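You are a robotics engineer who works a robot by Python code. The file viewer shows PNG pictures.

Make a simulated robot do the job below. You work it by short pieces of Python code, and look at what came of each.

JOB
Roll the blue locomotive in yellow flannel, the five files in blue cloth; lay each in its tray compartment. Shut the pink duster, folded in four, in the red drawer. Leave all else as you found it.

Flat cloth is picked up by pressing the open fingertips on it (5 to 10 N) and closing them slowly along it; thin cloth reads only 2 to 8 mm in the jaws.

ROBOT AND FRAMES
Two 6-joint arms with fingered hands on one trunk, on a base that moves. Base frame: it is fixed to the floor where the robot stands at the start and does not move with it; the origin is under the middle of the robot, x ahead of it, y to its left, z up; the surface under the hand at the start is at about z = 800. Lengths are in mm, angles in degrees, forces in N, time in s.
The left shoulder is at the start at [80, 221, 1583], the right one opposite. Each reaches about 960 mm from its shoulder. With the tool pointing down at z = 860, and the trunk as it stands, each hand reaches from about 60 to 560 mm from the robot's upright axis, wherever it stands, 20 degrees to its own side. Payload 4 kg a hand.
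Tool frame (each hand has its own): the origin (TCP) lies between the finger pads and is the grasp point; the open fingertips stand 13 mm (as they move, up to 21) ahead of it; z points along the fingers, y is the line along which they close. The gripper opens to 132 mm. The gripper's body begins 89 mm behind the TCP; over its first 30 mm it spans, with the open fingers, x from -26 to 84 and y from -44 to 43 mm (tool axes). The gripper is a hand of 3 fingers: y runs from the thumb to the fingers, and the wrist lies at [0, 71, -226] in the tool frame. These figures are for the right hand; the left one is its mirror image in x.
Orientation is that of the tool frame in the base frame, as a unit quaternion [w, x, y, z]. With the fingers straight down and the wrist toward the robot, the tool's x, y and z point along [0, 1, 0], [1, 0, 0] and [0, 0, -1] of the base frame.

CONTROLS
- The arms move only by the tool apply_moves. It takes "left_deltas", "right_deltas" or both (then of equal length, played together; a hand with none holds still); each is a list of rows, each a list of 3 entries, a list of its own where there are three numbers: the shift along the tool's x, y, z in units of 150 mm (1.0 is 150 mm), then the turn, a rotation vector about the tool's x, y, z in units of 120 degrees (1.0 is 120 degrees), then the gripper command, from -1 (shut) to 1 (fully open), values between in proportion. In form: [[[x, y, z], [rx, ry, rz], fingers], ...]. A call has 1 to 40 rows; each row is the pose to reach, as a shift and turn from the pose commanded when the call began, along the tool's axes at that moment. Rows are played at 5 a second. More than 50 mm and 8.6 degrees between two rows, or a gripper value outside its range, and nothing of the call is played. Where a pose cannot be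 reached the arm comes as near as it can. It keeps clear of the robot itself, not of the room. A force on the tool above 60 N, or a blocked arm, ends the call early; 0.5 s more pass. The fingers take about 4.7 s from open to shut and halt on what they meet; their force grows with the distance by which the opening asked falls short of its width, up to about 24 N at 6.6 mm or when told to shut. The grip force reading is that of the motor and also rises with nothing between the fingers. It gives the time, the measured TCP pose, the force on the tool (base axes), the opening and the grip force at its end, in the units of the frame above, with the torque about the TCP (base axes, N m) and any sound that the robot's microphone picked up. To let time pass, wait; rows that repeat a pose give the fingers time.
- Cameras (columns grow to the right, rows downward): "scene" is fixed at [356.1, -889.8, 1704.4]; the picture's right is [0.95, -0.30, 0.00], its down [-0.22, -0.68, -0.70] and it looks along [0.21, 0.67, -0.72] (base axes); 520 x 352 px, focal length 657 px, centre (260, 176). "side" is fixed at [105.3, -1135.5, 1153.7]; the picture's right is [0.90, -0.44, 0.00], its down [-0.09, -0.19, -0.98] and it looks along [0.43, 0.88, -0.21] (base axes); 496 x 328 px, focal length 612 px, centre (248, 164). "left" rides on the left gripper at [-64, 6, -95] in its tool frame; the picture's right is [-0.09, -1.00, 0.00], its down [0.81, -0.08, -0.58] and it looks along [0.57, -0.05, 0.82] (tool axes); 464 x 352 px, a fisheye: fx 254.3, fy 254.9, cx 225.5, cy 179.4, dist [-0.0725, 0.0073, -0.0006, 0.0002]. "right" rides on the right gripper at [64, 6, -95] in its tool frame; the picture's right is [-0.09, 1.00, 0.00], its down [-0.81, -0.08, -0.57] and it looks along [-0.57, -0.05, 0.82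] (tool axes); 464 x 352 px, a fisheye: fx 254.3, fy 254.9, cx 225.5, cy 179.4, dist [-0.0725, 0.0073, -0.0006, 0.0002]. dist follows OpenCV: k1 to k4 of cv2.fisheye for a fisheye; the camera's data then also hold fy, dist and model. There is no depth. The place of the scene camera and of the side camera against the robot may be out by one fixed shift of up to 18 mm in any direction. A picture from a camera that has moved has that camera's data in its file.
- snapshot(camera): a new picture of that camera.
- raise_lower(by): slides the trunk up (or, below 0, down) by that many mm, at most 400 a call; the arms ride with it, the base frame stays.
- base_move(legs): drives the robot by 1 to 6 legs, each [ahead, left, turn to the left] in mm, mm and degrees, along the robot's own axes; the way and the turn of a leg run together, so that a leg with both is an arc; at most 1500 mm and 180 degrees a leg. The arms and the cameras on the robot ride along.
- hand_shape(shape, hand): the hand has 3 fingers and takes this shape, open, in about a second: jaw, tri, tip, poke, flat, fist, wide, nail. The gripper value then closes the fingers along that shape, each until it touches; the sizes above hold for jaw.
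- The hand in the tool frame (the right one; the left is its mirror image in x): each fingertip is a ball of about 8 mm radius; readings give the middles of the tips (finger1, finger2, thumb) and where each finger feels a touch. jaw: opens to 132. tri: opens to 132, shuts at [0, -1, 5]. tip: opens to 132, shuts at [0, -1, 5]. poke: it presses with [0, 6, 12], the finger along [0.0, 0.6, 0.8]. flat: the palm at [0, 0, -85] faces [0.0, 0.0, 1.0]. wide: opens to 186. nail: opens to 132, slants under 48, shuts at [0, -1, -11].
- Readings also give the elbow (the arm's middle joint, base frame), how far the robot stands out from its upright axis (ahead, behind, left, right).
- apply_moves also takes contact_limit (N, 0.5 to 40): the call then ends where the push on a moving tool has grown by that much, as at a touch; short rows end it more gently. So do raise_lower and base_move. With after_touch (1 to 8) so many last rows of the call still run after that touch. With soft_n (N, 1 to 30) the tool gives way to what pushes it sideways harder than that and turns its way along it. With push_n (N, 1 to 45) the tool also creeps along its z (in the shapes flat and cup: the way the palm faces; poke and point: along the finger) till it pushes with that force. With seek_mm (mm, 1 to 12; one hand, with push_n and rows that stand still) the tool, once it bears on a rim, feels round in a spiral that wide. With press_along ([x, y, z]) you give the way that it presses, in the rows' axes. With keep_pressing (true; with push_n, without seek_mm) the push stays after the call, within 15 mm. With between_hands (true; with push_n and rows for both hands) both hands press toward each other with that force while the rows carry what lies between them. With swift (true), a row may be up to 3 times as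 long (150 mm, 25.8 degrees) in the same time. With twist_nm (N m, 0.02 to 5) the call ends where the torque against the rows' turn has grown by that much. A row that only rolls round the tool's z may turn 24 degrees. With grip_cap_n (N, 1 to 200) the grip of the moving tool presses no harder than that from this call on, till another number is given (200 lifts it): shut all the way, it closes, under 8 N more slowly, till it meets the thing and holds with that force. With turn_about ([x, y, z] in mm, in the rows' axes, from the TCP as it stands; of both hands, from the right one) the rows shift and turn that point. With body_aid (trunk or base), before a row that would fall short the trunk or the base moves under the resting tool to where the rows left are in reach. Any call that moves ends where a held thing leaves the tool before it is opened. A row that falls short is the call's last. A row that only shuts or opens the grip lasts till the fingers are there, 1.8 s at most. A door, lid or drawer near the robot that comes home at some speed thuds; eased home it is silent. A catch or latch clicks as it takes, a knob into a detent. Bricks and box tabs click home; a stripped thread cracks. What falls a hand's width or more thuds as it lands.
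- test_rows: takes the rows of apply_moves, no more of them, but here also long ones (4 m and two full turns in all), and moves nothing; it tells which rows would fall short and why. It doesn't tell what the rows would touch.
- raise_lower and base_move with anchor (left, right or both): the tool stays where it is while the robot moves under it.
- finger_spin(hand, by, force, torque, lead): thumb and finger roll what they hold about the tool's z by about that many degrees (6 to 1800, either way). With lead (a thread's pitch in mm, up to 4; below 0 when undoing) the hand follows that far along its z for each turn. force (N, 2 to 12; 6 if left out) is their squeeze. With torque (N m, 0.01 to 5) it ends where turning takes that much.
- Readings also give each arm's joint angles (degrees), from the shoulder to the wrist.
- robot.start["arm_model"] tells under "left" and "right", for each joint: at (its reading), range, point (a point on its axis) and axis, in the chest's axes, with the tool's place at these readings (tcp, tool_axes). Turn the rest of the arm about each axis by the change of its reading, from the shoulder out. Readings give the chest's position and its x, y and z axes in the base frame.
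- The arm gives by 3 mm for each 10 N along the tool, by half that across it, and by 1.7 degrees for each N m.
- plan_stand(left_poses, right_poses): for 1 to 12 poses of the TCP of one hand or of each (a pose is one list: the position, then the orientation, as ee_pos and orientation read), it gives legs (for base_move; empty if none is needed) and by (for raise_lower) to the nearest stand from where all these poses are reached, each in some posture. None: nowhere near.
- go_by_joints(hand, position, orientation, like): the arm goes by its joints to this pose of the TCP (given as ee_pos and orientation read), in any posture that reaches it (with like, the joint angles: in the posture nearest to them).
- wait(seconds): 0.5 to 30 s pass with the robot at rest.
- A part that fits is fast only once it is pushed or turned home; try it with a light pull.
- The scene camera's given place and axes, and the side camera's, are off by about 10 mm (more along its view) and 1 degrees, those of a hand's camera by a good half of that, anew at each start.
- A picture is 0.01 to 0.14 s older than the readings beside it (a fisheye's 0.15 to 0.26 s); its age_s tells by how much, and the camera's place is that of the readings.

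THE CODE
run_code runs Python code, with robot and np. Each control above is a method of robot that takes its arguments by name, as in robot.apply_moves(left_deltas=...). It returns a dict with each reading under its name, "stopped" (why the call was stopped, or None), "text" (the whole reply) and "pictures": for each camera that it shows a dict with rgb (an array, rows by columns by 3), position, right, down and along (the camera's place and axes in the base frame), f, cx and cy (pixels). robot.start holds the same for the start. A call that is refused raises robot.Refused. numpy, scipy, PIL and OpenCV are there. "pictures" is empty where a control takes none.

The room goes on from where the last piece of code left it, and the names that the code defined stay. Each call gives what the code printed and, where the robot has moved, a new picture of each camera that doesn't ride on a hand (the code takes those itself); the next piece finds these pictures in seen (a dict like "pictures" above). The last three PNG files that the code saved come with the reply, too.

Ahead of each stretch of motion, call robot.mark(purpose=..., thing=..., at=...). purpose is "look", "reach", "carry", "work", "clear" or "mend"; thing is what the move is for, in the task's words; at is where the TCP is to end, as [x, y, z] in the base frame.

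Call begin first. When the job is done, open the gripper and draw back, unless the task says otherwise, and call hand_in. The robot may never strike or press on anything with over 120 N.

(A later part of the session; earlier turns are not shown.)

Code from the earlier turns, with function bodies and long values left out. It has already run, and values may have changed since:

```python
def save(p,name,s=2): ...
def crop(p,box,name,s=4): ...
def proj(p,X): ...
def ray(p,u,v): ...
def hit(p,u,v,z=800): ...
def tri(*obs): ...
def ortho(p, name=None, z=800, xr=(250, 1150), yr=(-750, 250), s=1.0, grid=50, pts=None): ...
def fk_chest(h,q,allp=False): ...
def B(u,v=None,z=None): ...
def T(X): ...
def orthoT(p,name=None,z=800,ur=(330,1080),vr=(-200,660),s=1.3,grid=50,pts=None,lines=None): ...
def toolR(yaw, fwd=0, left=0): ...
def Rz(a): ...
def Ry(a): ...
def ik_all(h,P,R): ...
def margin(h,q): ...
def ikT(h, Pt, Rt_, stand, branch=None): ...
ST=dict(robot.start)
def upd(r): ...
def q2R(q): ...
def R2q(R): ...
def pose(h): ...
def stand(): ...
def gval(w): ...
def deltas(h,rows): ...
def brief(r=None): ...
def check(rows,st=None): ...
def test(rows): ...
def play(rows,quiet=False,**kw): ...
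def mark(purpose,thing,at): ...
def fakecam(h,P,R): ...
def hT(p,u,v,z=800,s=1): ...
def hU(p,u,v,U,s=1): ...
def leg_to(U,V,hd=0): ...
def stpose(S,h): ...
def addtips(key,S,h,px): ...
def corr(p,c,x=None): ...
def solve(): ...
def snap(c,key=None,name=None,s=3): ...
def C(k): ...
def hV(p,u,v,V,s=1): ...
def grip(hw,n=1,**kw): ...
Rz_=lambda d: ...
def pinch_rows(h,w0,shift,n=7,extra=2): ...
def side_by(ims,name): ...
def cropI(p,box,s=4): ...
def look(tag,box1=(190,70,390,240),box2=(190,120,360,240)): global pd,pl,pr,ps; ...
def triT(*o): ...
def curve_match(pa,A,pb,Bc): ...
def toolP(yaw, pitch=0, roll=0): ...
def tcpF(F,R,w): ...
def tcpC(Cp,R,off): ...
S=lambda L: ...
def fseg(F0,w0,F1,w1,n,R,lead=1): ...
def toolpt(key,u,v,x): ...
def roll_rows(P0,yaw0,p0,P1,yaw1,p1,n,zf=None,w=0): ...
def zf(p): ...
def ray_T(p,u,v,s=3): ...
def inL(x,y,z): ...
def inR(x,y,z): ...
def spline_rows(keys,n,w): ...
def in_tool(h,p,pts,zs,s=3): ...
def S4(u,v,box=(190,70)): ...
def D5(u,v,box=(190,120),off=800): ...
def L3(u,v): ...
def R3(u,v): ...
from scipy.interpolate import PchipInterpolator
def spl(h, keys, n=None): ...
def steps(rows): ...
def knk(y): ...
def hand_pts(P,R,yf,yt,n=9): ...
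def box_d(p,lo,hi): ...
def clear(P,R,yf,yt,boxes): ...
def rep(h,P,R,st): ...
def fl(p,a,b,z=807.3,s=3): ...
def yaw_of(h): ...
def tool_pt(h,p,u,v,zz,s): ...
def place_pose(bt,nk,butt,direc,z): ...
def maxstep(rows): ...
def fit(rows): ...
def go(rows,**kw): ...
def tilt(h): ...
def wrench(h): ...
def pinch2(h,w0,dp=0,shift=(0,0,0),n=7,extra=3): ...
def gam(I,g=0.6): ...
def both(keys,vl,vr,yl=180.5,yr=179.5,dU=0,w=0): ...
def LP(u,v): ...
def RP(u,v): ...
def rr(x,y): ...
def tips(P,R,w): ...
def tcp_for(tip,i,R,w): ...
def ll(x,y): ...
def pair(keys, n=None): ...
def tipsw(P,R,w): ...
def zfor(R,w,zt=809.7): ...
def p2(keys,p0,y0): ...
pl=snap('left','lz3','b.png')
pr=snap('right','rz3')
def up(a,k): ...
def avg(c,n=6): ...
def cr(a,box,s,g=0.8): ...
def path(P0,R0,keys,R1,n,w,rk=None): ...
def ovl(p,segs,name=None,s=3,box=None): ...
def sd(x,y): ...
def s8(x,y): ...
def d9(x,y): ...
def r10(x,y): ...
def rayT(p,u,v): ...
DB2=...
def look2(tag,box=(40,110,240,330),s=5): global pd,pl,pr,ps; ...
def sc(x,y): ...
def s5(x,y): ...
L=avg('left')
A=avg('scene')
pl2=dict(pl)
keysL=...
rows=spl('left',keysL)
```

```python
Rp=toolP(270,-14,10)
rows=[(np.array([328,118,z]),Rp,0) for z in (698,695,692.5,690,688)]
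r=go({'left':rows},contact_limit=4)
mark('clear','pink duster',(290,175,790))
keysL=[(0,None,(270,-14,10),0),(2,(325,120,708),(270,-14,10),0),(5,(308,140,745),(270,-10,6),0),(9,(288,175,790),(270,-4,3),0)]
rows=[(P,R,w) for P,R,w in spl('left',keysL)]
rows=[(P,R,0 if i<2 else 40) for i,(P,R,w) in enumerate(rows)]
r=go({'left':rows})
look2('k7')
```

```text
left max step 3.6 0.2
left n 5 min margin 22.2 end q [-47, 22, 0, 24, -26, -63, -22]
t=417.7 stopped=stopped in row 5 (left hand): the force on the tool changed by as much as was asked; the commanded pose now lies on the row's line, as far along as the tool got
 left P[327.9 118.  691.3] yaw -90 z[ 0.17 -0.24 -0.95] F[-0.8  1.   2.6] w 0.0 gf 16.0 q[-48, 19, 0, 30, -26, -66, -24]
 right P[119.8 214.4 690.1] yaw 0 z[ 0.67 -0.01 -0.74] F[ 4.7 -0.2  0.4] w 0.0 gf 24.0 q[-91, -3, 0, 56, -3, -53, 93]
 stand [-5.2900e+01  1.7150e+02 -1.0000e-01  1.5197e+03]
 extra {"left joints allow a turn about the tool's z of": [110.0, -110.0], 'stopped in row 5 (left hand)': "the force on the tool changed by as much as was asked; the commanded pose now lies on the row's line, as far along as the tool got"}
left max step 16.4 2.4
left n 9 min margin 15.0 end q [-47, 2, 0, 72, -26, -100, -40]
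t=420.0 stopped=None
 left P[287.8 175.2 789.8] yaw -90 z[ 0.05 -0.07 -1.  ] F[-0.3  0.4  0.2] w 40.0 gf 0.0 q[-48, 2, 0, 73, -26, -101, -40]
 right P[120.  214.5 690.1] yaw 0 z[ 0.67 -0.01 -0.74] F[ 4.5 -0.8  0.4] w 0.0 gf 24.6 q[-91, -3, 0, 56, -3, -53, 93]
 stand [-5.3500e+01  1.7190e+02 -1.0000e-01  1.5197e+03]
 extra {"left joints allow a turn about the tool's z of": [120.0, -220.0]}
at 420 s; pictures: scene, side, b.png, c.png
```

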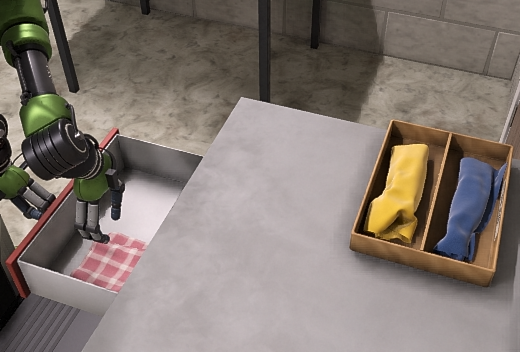

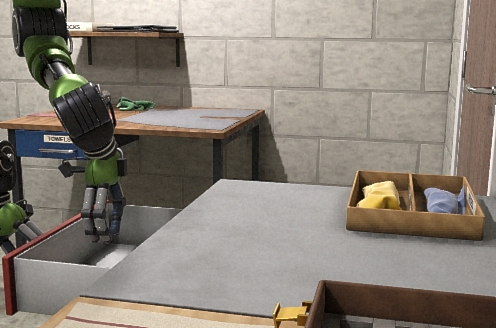

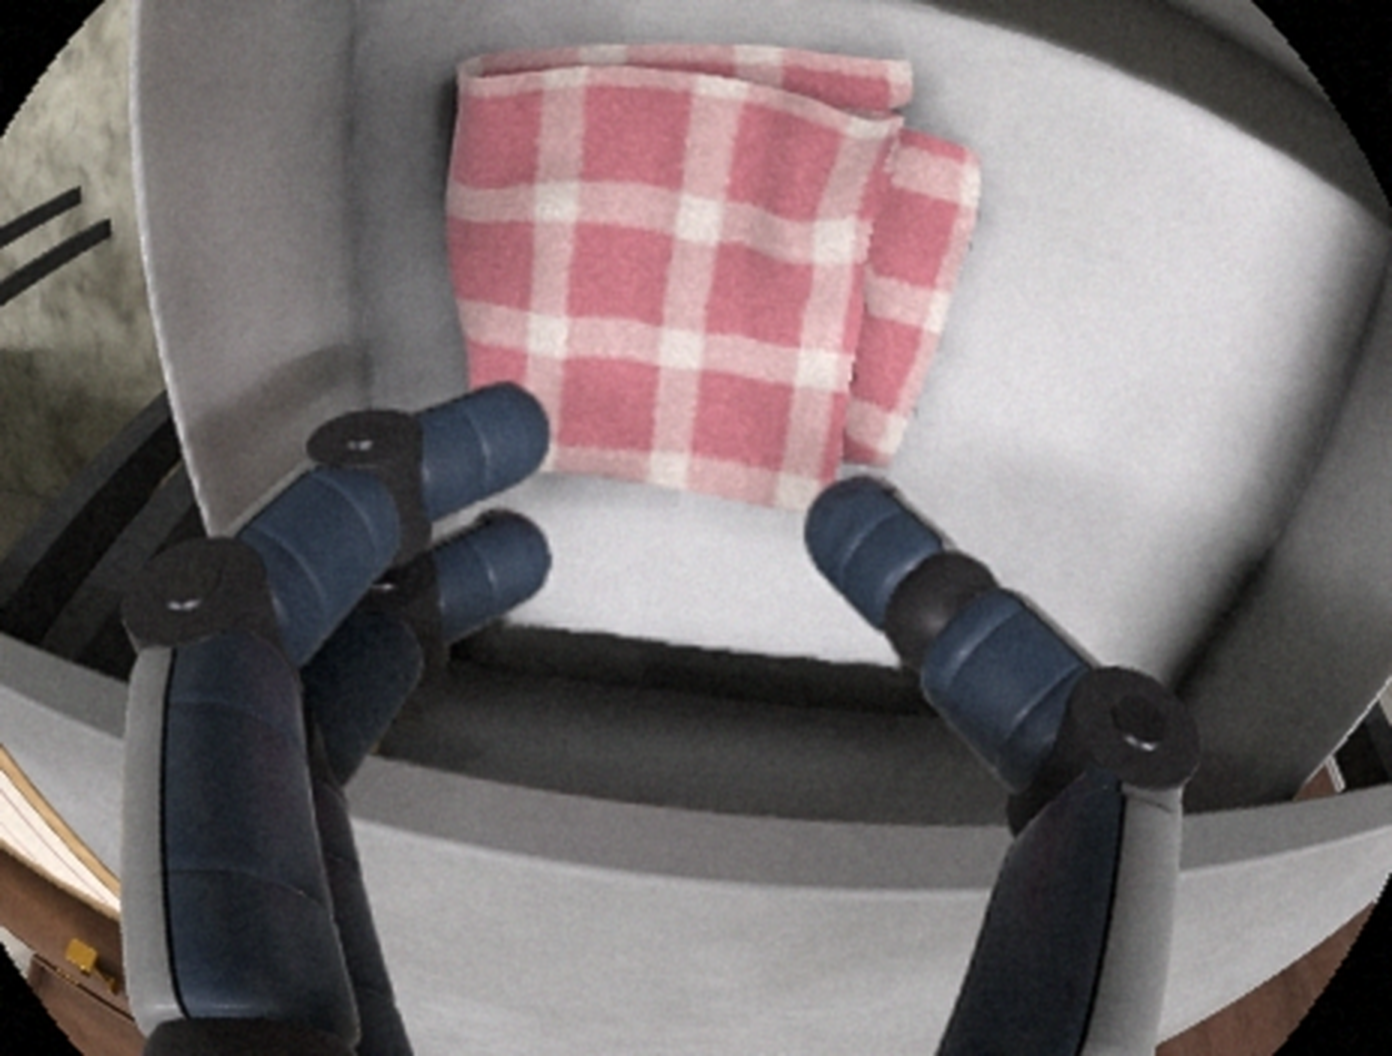

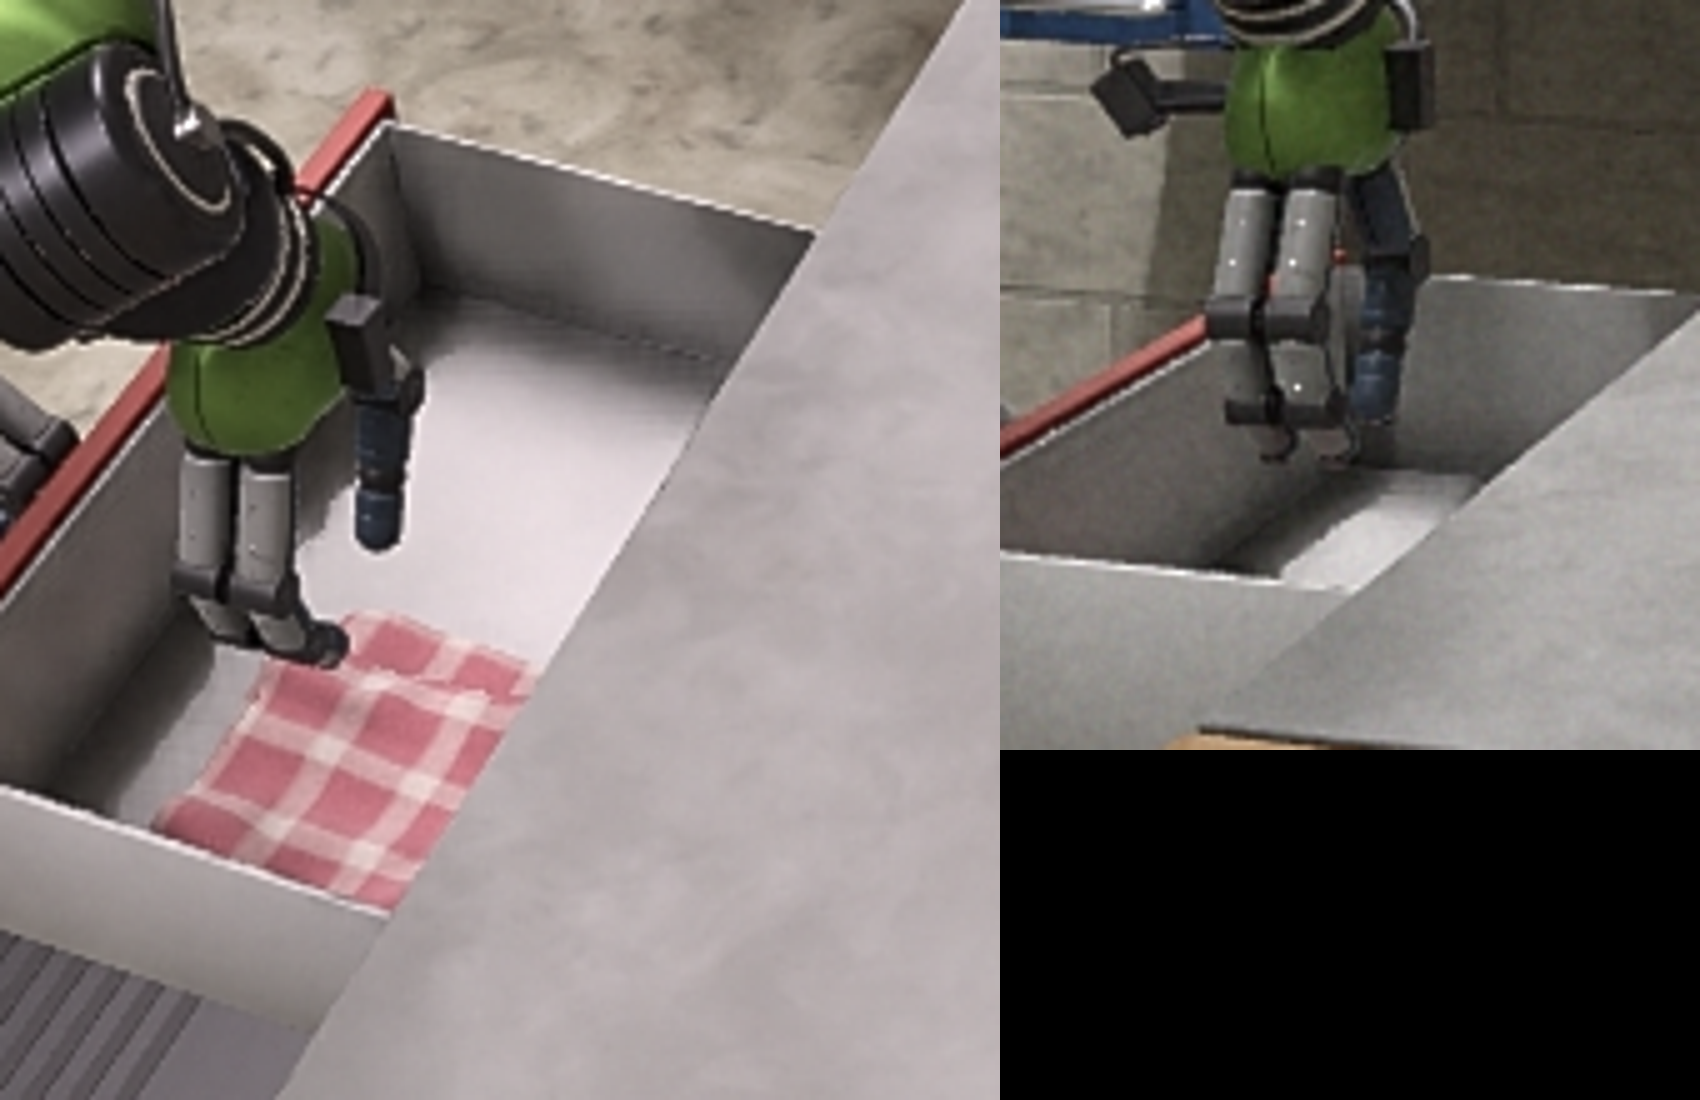

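```python
L=avg('left',8); A=avg('scene')
pl2=dict(pl); pl2['rgb']=np.clip((L/255)**0.9*255,0,255)
orthoT(pl2,'b.png',z=682,ur=(190,390),vr=(70,290),s=5,grid=20)
cr(L,(135,5,345,185),6,0.9).save('a.png')
cr(A,(62,222,155,300),11,0.9).save('c.png')
```

```text
at 420 s; pictures: b.png, a.png, c.png
```

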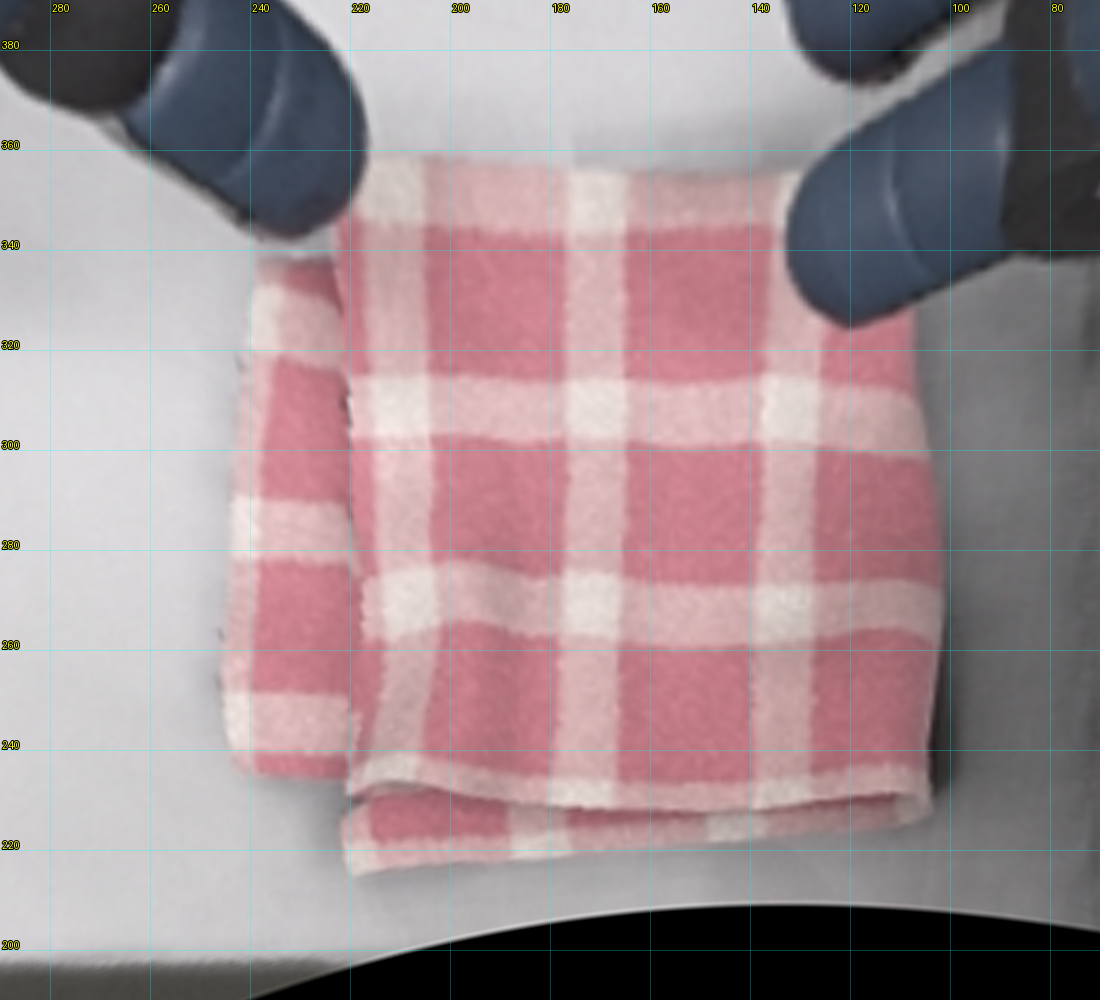

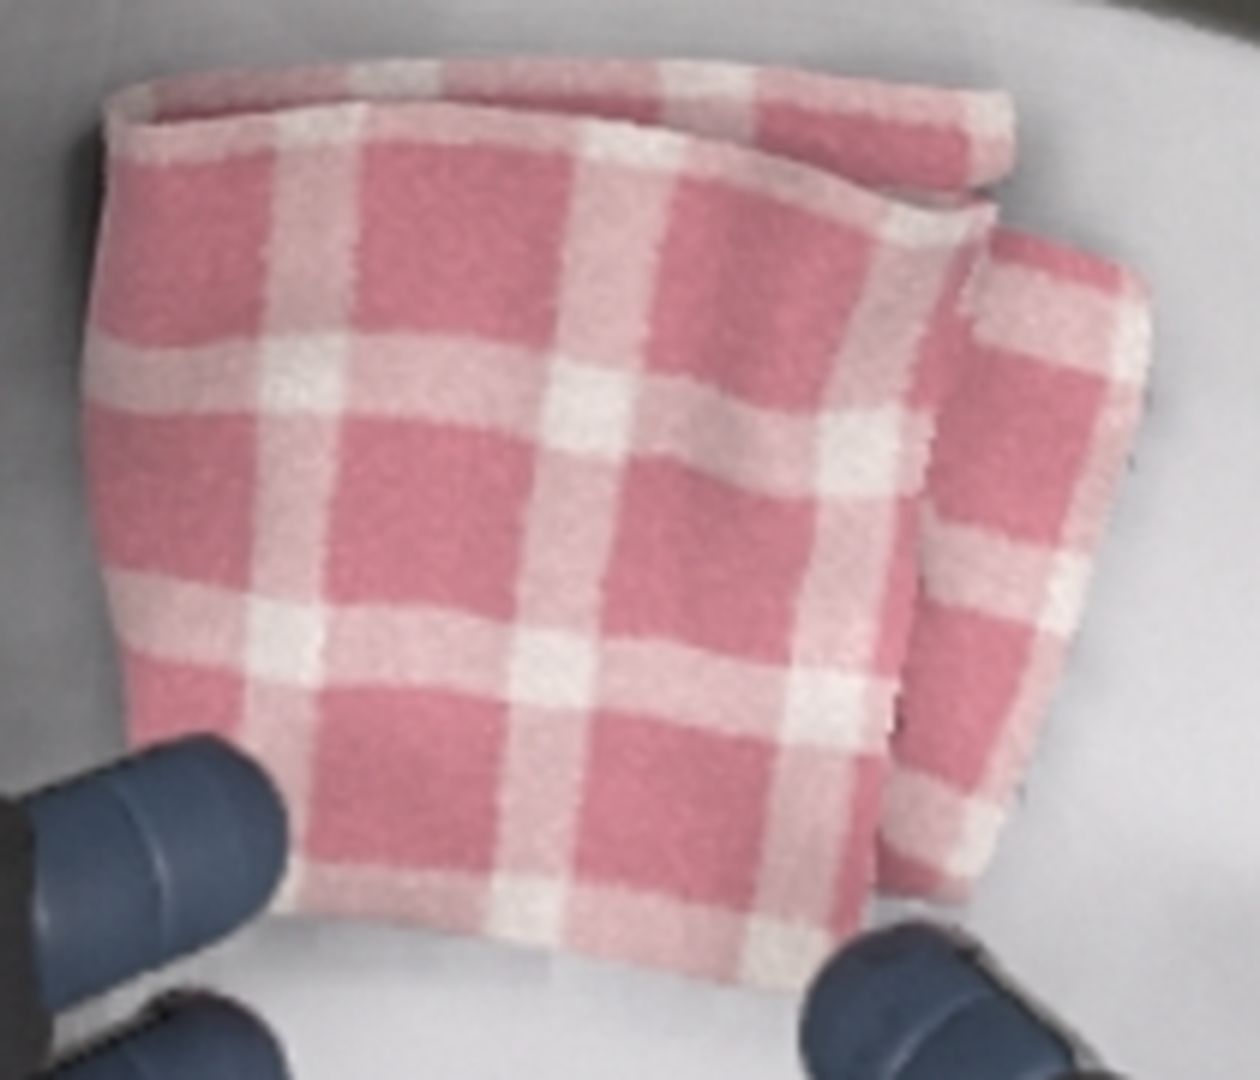

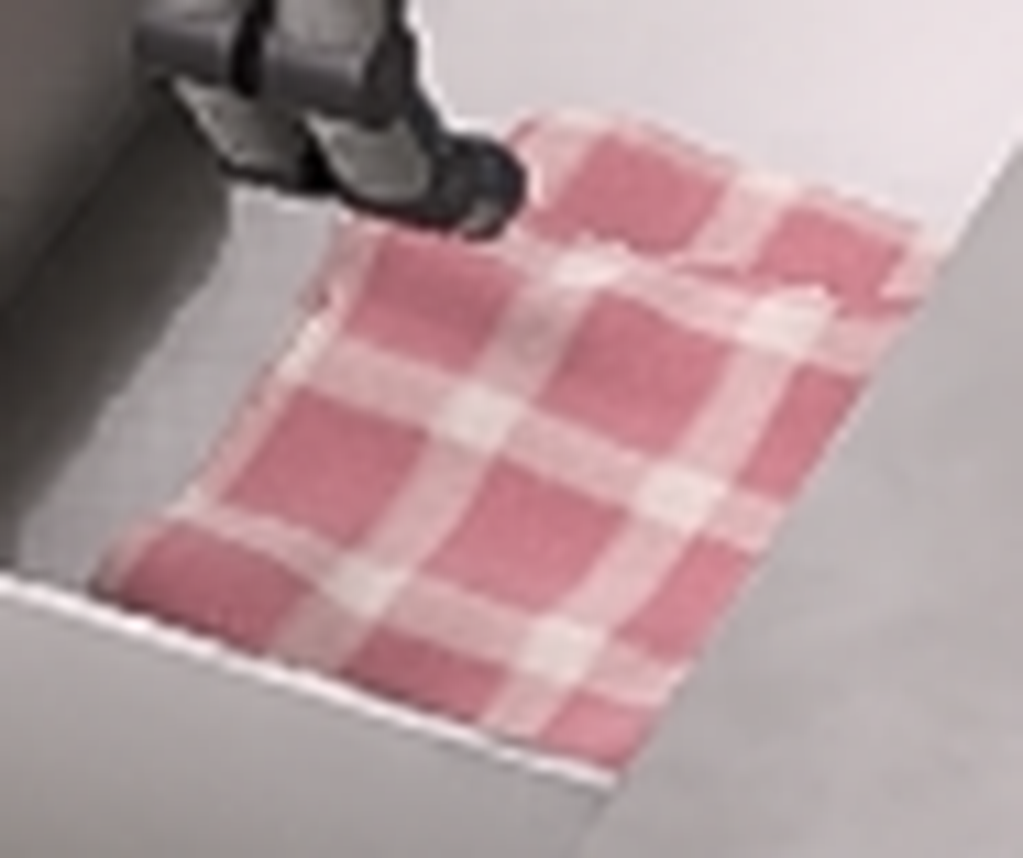

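```python
mark('work','red drawer',(372,215,691))
R0=toolP(0,-42)
n=24
f=PchipInterpolator([0,2,5,9,19,22,24],[120,123,138,180,322,346,352])
rowsR=[(np.array([float(f(i)),215,691.]),R0,0) for i in range(1,n+1)]
rowsL=spl('left',[(0,None,(270,-4,3),40),(4,(288,215,840),(268,-4,4),70),(10,(300,330,900),(264,-4,6),70),(14,(305,380,915),(262,-4,6),70)],n)
r=go({'left':rowsL,'right':rowsR})
look('m1',(60,120,330,340),(100,120,330,300))
```

```text
left max step 24.3 0.8
right max step 15.9 0.4
left n 24 min margin 9.8 end q [-14, -19, 0, 113, -37, -93, -84]
right n 24 min margin 17.3 end q [-49, 13, 0, 34, -2, -46, 50]
t=425.1 stopped=None
 left P[305.1 380.5 915.3] yaw -98 z[ 0.1  -0.08 -0.99] F[-0.6  0.1  0.1] w 69.1 gf 0.1 q[-15, -19, 0, 114, -37, -93, -83]
 right P[347.4 214.1 689.8] yaw 0 z[ 0.67 -0.01 -0.74] F[-6.8  0.3  0.5] w 0.0 gf 24.1 q[-50, 12, 0, 36, -3, -47, 52]
 stand [-5.4100e+01  1.7280e+02 -1.0000e-01  1.5197e+03]
 extra {'right_touch': [None, [-10.6, 25.0, -3.8], [0.0, -8.0, -20.5]], "left joints allow a turn about the tool's z of": [70.0, -30.0], "right joints allow a turn about the tool's z of": [60.0, -30.0]}
at 425 s; pictures: scene, side, b.png, a.png
```

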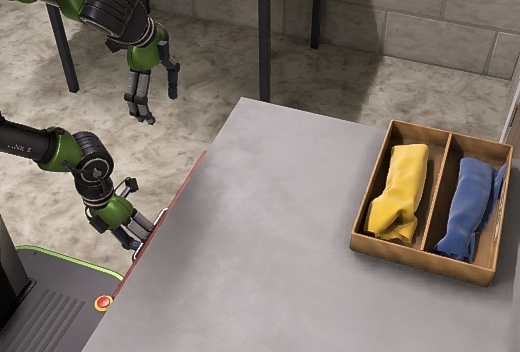

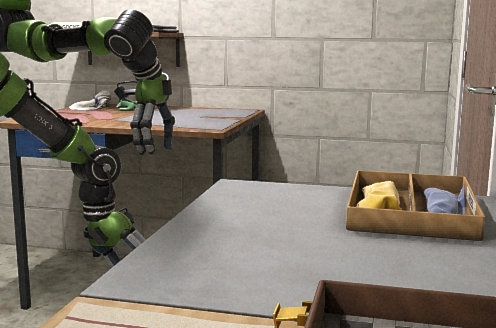

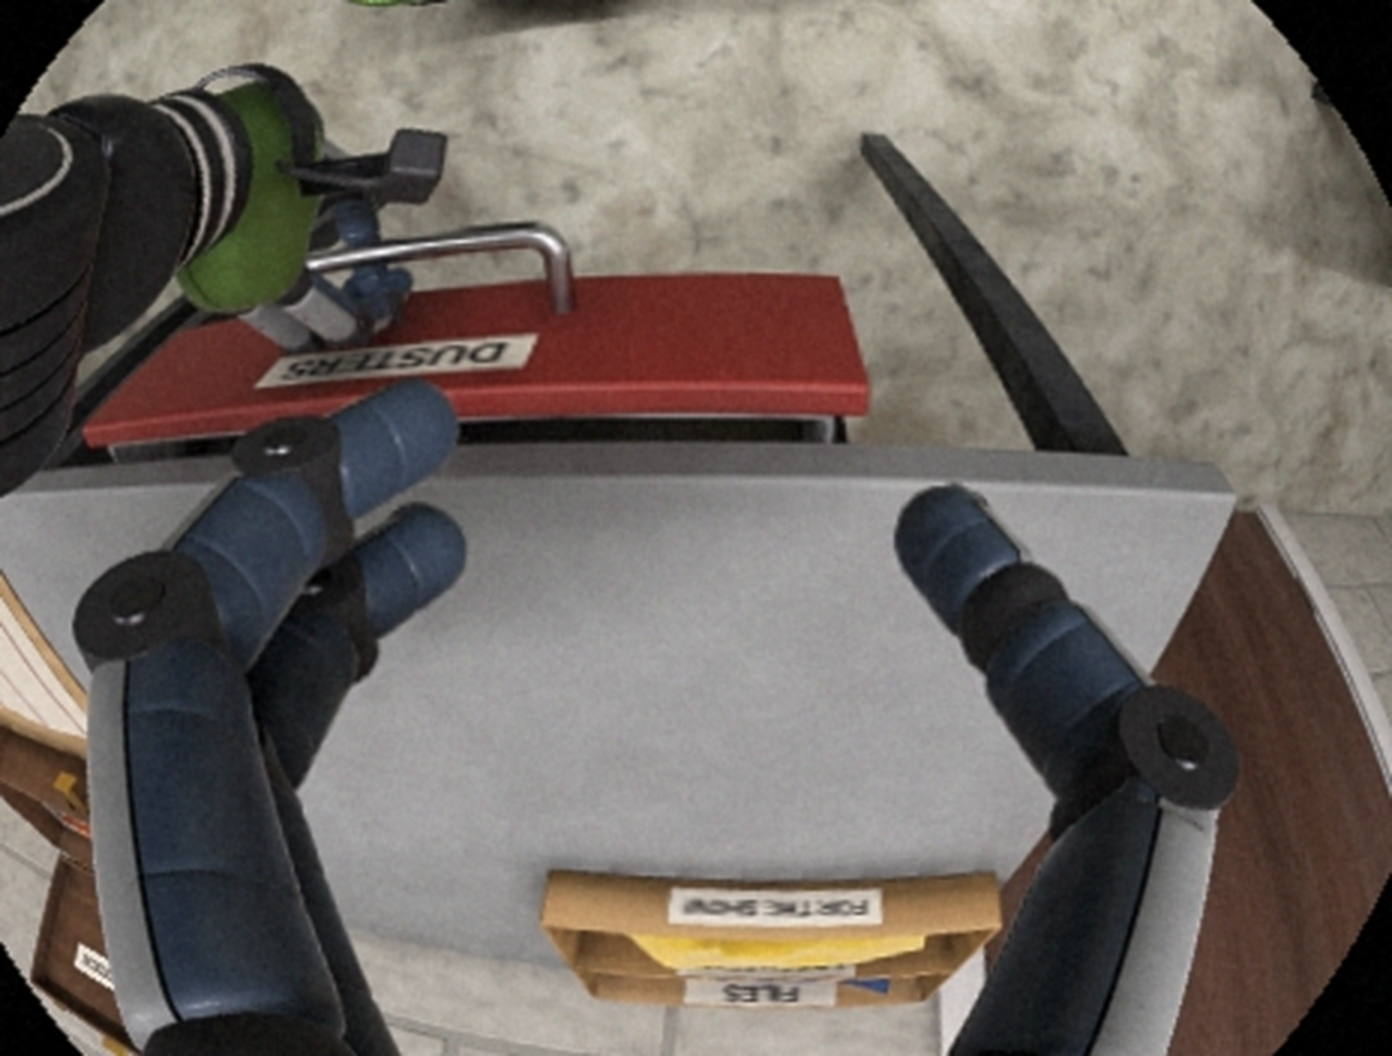

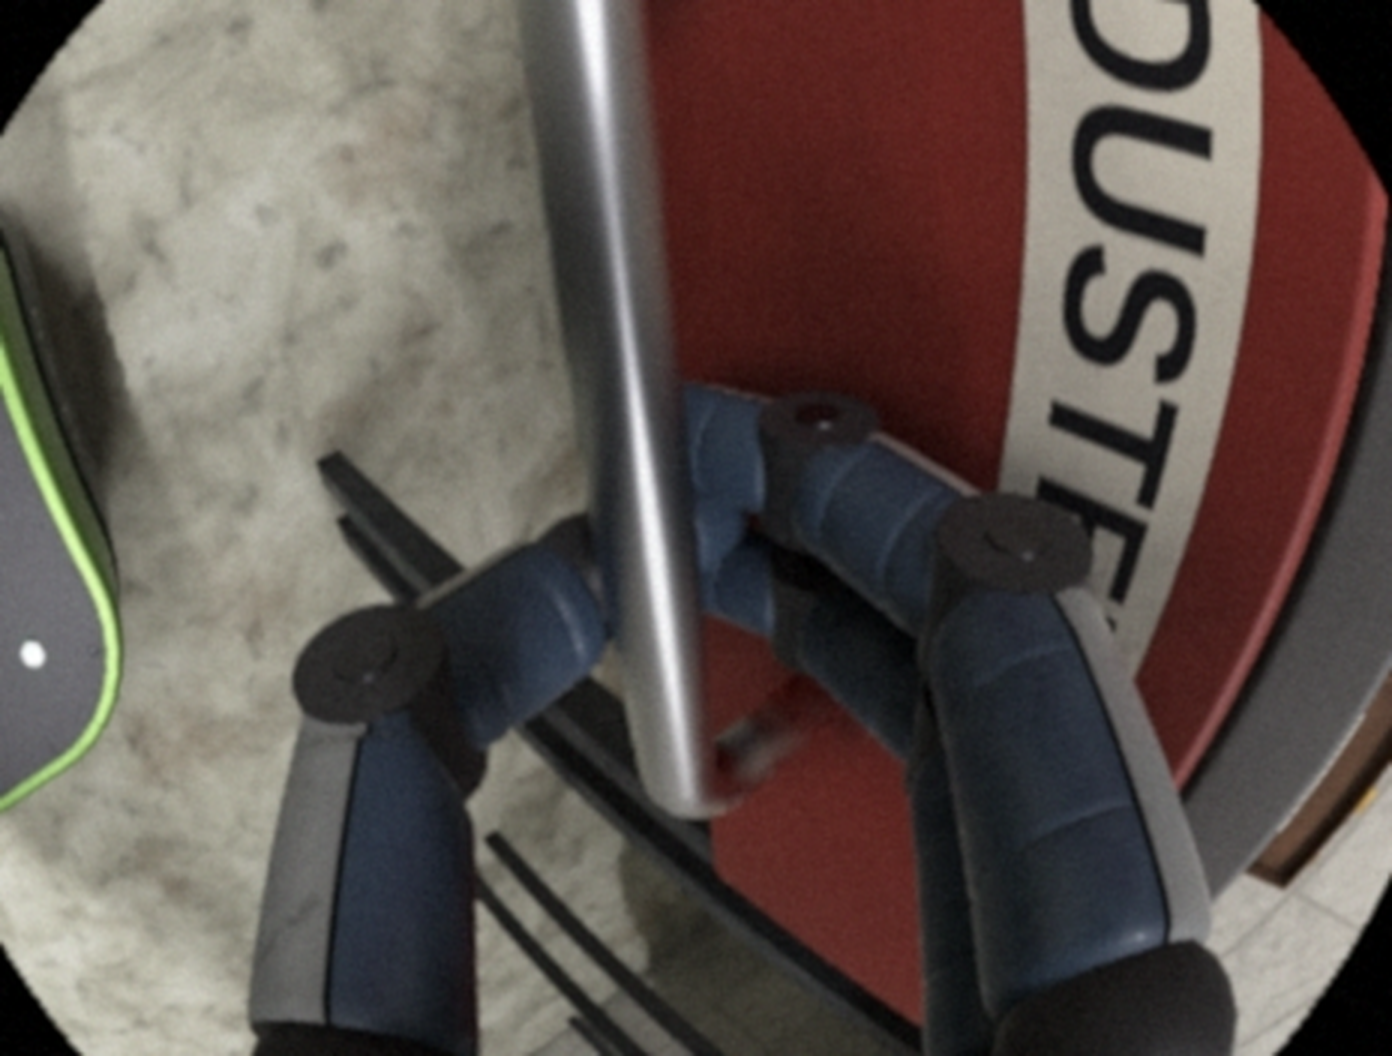

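```python
rows=[(np.array([u,215,691.]),R0,0) for u in np.arange(355,386,3.)]
r=go({'right':rows},contact_limit=8)
print(r['text'][:200])
look('m2',(60,120,330,340),(100,120,330,300))
segs=[((356,173,702),(356,311,702)),((390,50,663),(390,435,663)),((390,50,663),(390,50,767)),((390,435,663),(390,435,767)),((390,50,767),(390,435,767))]
ovl(pl,segs,'b.png'); ovl(pr,segs,'a.png')
```

```text
right max step 7.8 0.8
right n 11 min margin 18.5 end q [-45, 21, 0, 21, -2, -41, 46]
t=427.8 stopped=stopped in row 11 (right hand): the force on the tool changed by as much as was asked; the commanded pose now lies on the row's line, as far along as the tool got
 left P[305.7 380.6 915. ] yaw -98 z[ 0.1  -0.08 -0.99] F[-0.9  0.5  0.1] w 69.1 gf 0.1 q[-15, -19, 0, 114, -37, -93, -83]
 right P[373.5 213.6 688.9] yaw 1 z[ 0.67  0.   -0.74] F[-4.4  1.9  0.9] w 0.0 gf 24.1 q[-46, 17, 0, 28, -2, -44, 48]
 stand [-5.3300e+01  1.7300e+02 -1.0000e-01  1.5197e+03]
 extra {'right_touch': [None, [-12.1, 24.6, -4.4], [0.1, -8.4, -20.7]], "right joints allow a turn about the tool's z of": [60.0, -10.0], 'heard': 'thud', 'stopped in row 11 (right hand)': "the force on the tool changed by as much as was asked; the commanded pose now lies on the row's line, as far along as the tool got"}
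time: 427.8
left_ee_pos: [477.1, 103.4, 915.0]
left_orientation: [0.053, 0.916, -0.396, 0.037]
left_wrist_force: [-0.4, 1.0, 0.1]
left_torque: [-0.18, -0.02, 0.01]
left_gripper_width: 69.1
left_finger
at 428 s; pictures: scene, side, b.png, a.png
```

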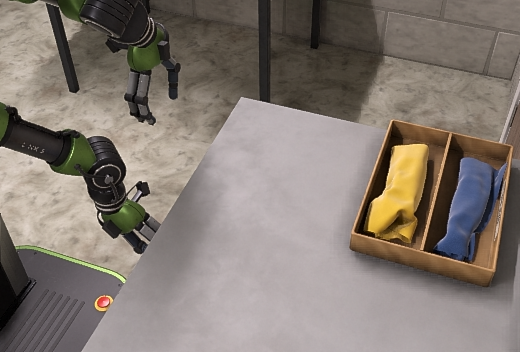

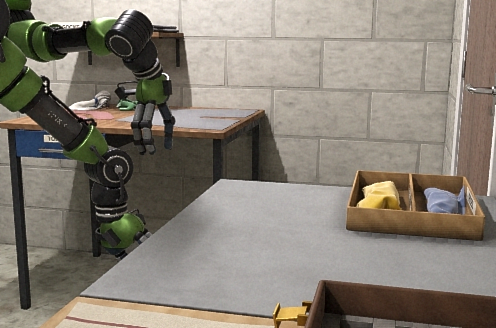

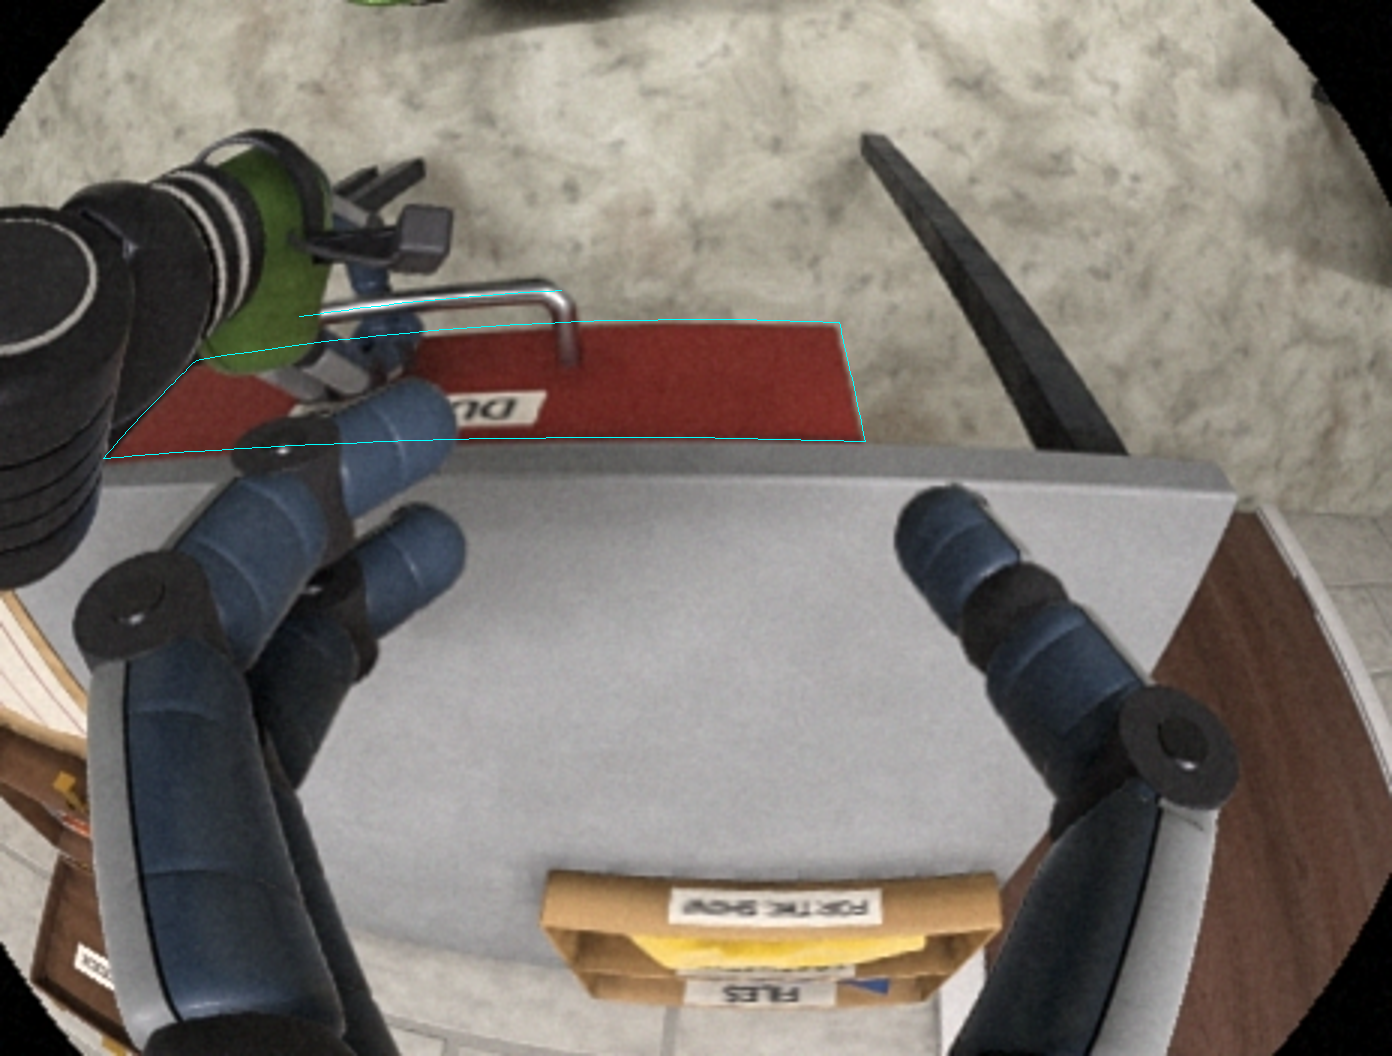

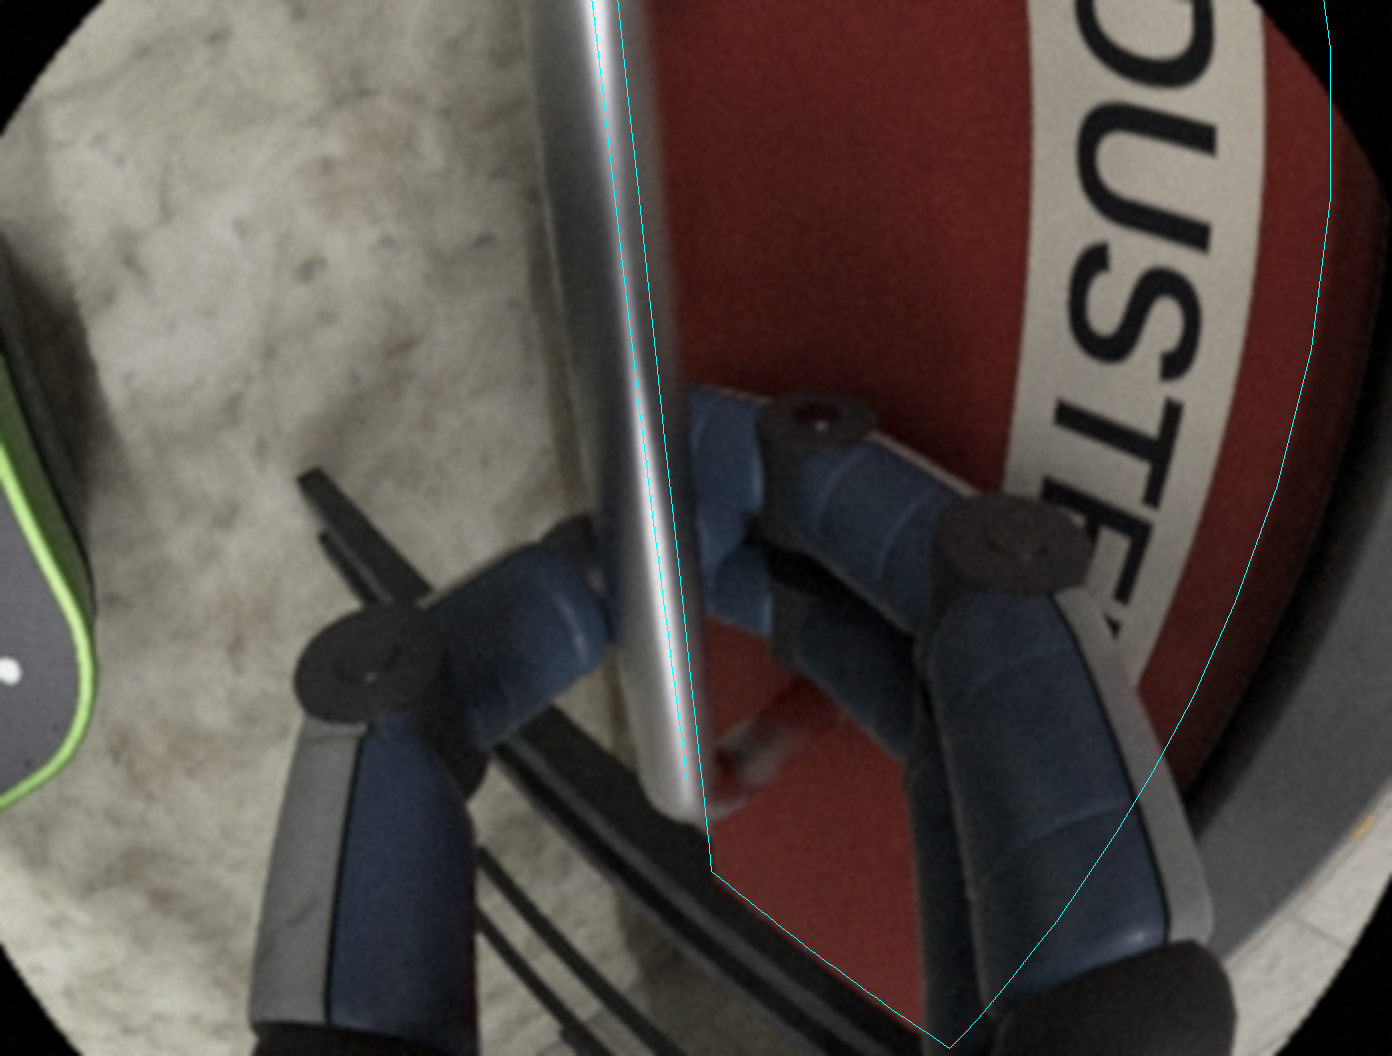

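```python
mark('clear','red drawer handle',(255,180,815))
rows=[(np.array([u,215,z]),R0,34) for u,z in [(370,691),(367,691.5),(365,692),(362.5,693),(360,694),(357.5,695),(355,697)]]
r=play({'right':rows})
print(ST['right_gripper_width'])
if ST['right_gripper_width']>30:
    rows=spl('right',[(0,None,(0,-42),34),(2,(353,215,712),(0,-42),34),(4,(342,214,732),(0,-42),34),(7,(300,200,775),(0,-40),70),(12,(255,180,815),(0,-36),70)])
    rows=[(P,R,34 if i<5 else 70) for i,(P,R,w) in enumerate(rows)]
    r=go({'right':rows})
look('m3',(60,120,330,340),(100,120,330,300))
ovl(pl,segs,'b.png'); ovl(pr,segs,'a.png')
cr(avg('scene'),(335,105,520,300),6,0.9).save('c.png')
```

```text
t=429.8 stopped=None
 left P[305.3 380.2 915.3] yaw -98 z[ 0.1  -0.08 -0.99] F[-0.8  0.7  0.4] w 69.1 gf 0.1 q[-15, -19, 0, 114, -37, -93, -83]
 right P[354.9 214.4 698.2] yaw 0 z[ 0.67  0.01 -0.74] F[-3.1 -1.7  0.7] w 37.8 gf 0.1 q[-49, 11, 0, 40, -2, -49, 50]
 stand [-5.4000e+01  1.7230e+02 -1.0000e-01  1.5198e+03]
 extra {'right_touch': [[10.9, 36.0, 10.6], [-11.5, 36.9, 10.3], None], "right joints allow a turn about the tool's z of": [60.0, -30.0]}
37.8
right max step 23.2 0.9
right n 12 min margin 34.7 end q [-55, -13, 0, 91, 4, -80, 54]
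t=432.7 stopped=None
 left P[305.1 380.  915.4] yaw -98 z[ 0.1  -0.08 -0.99] F[-0.9  0.5  0. ] w 69.1 gf 0.1 q[-15, -19, 0, 114, -37, -93, -83]
 right P[256.2 180.7 815.1] yaw -0 z[ 0.58  0.   -0.81] F[ 1.2 -0.6  0.5] w 69.8 gf 0.1 q[-56, -13, 0, 92, 4, -80, 55]
 stand [-5.4100e+01  1.7200e+02 -1.0000e-01  1.5197e+03]
 extra {"right joints allow a turn about the tool's z of": [80.0, -250.0]}
at 433 s; pictures: scene, side, b.png, a.png, c.png
```

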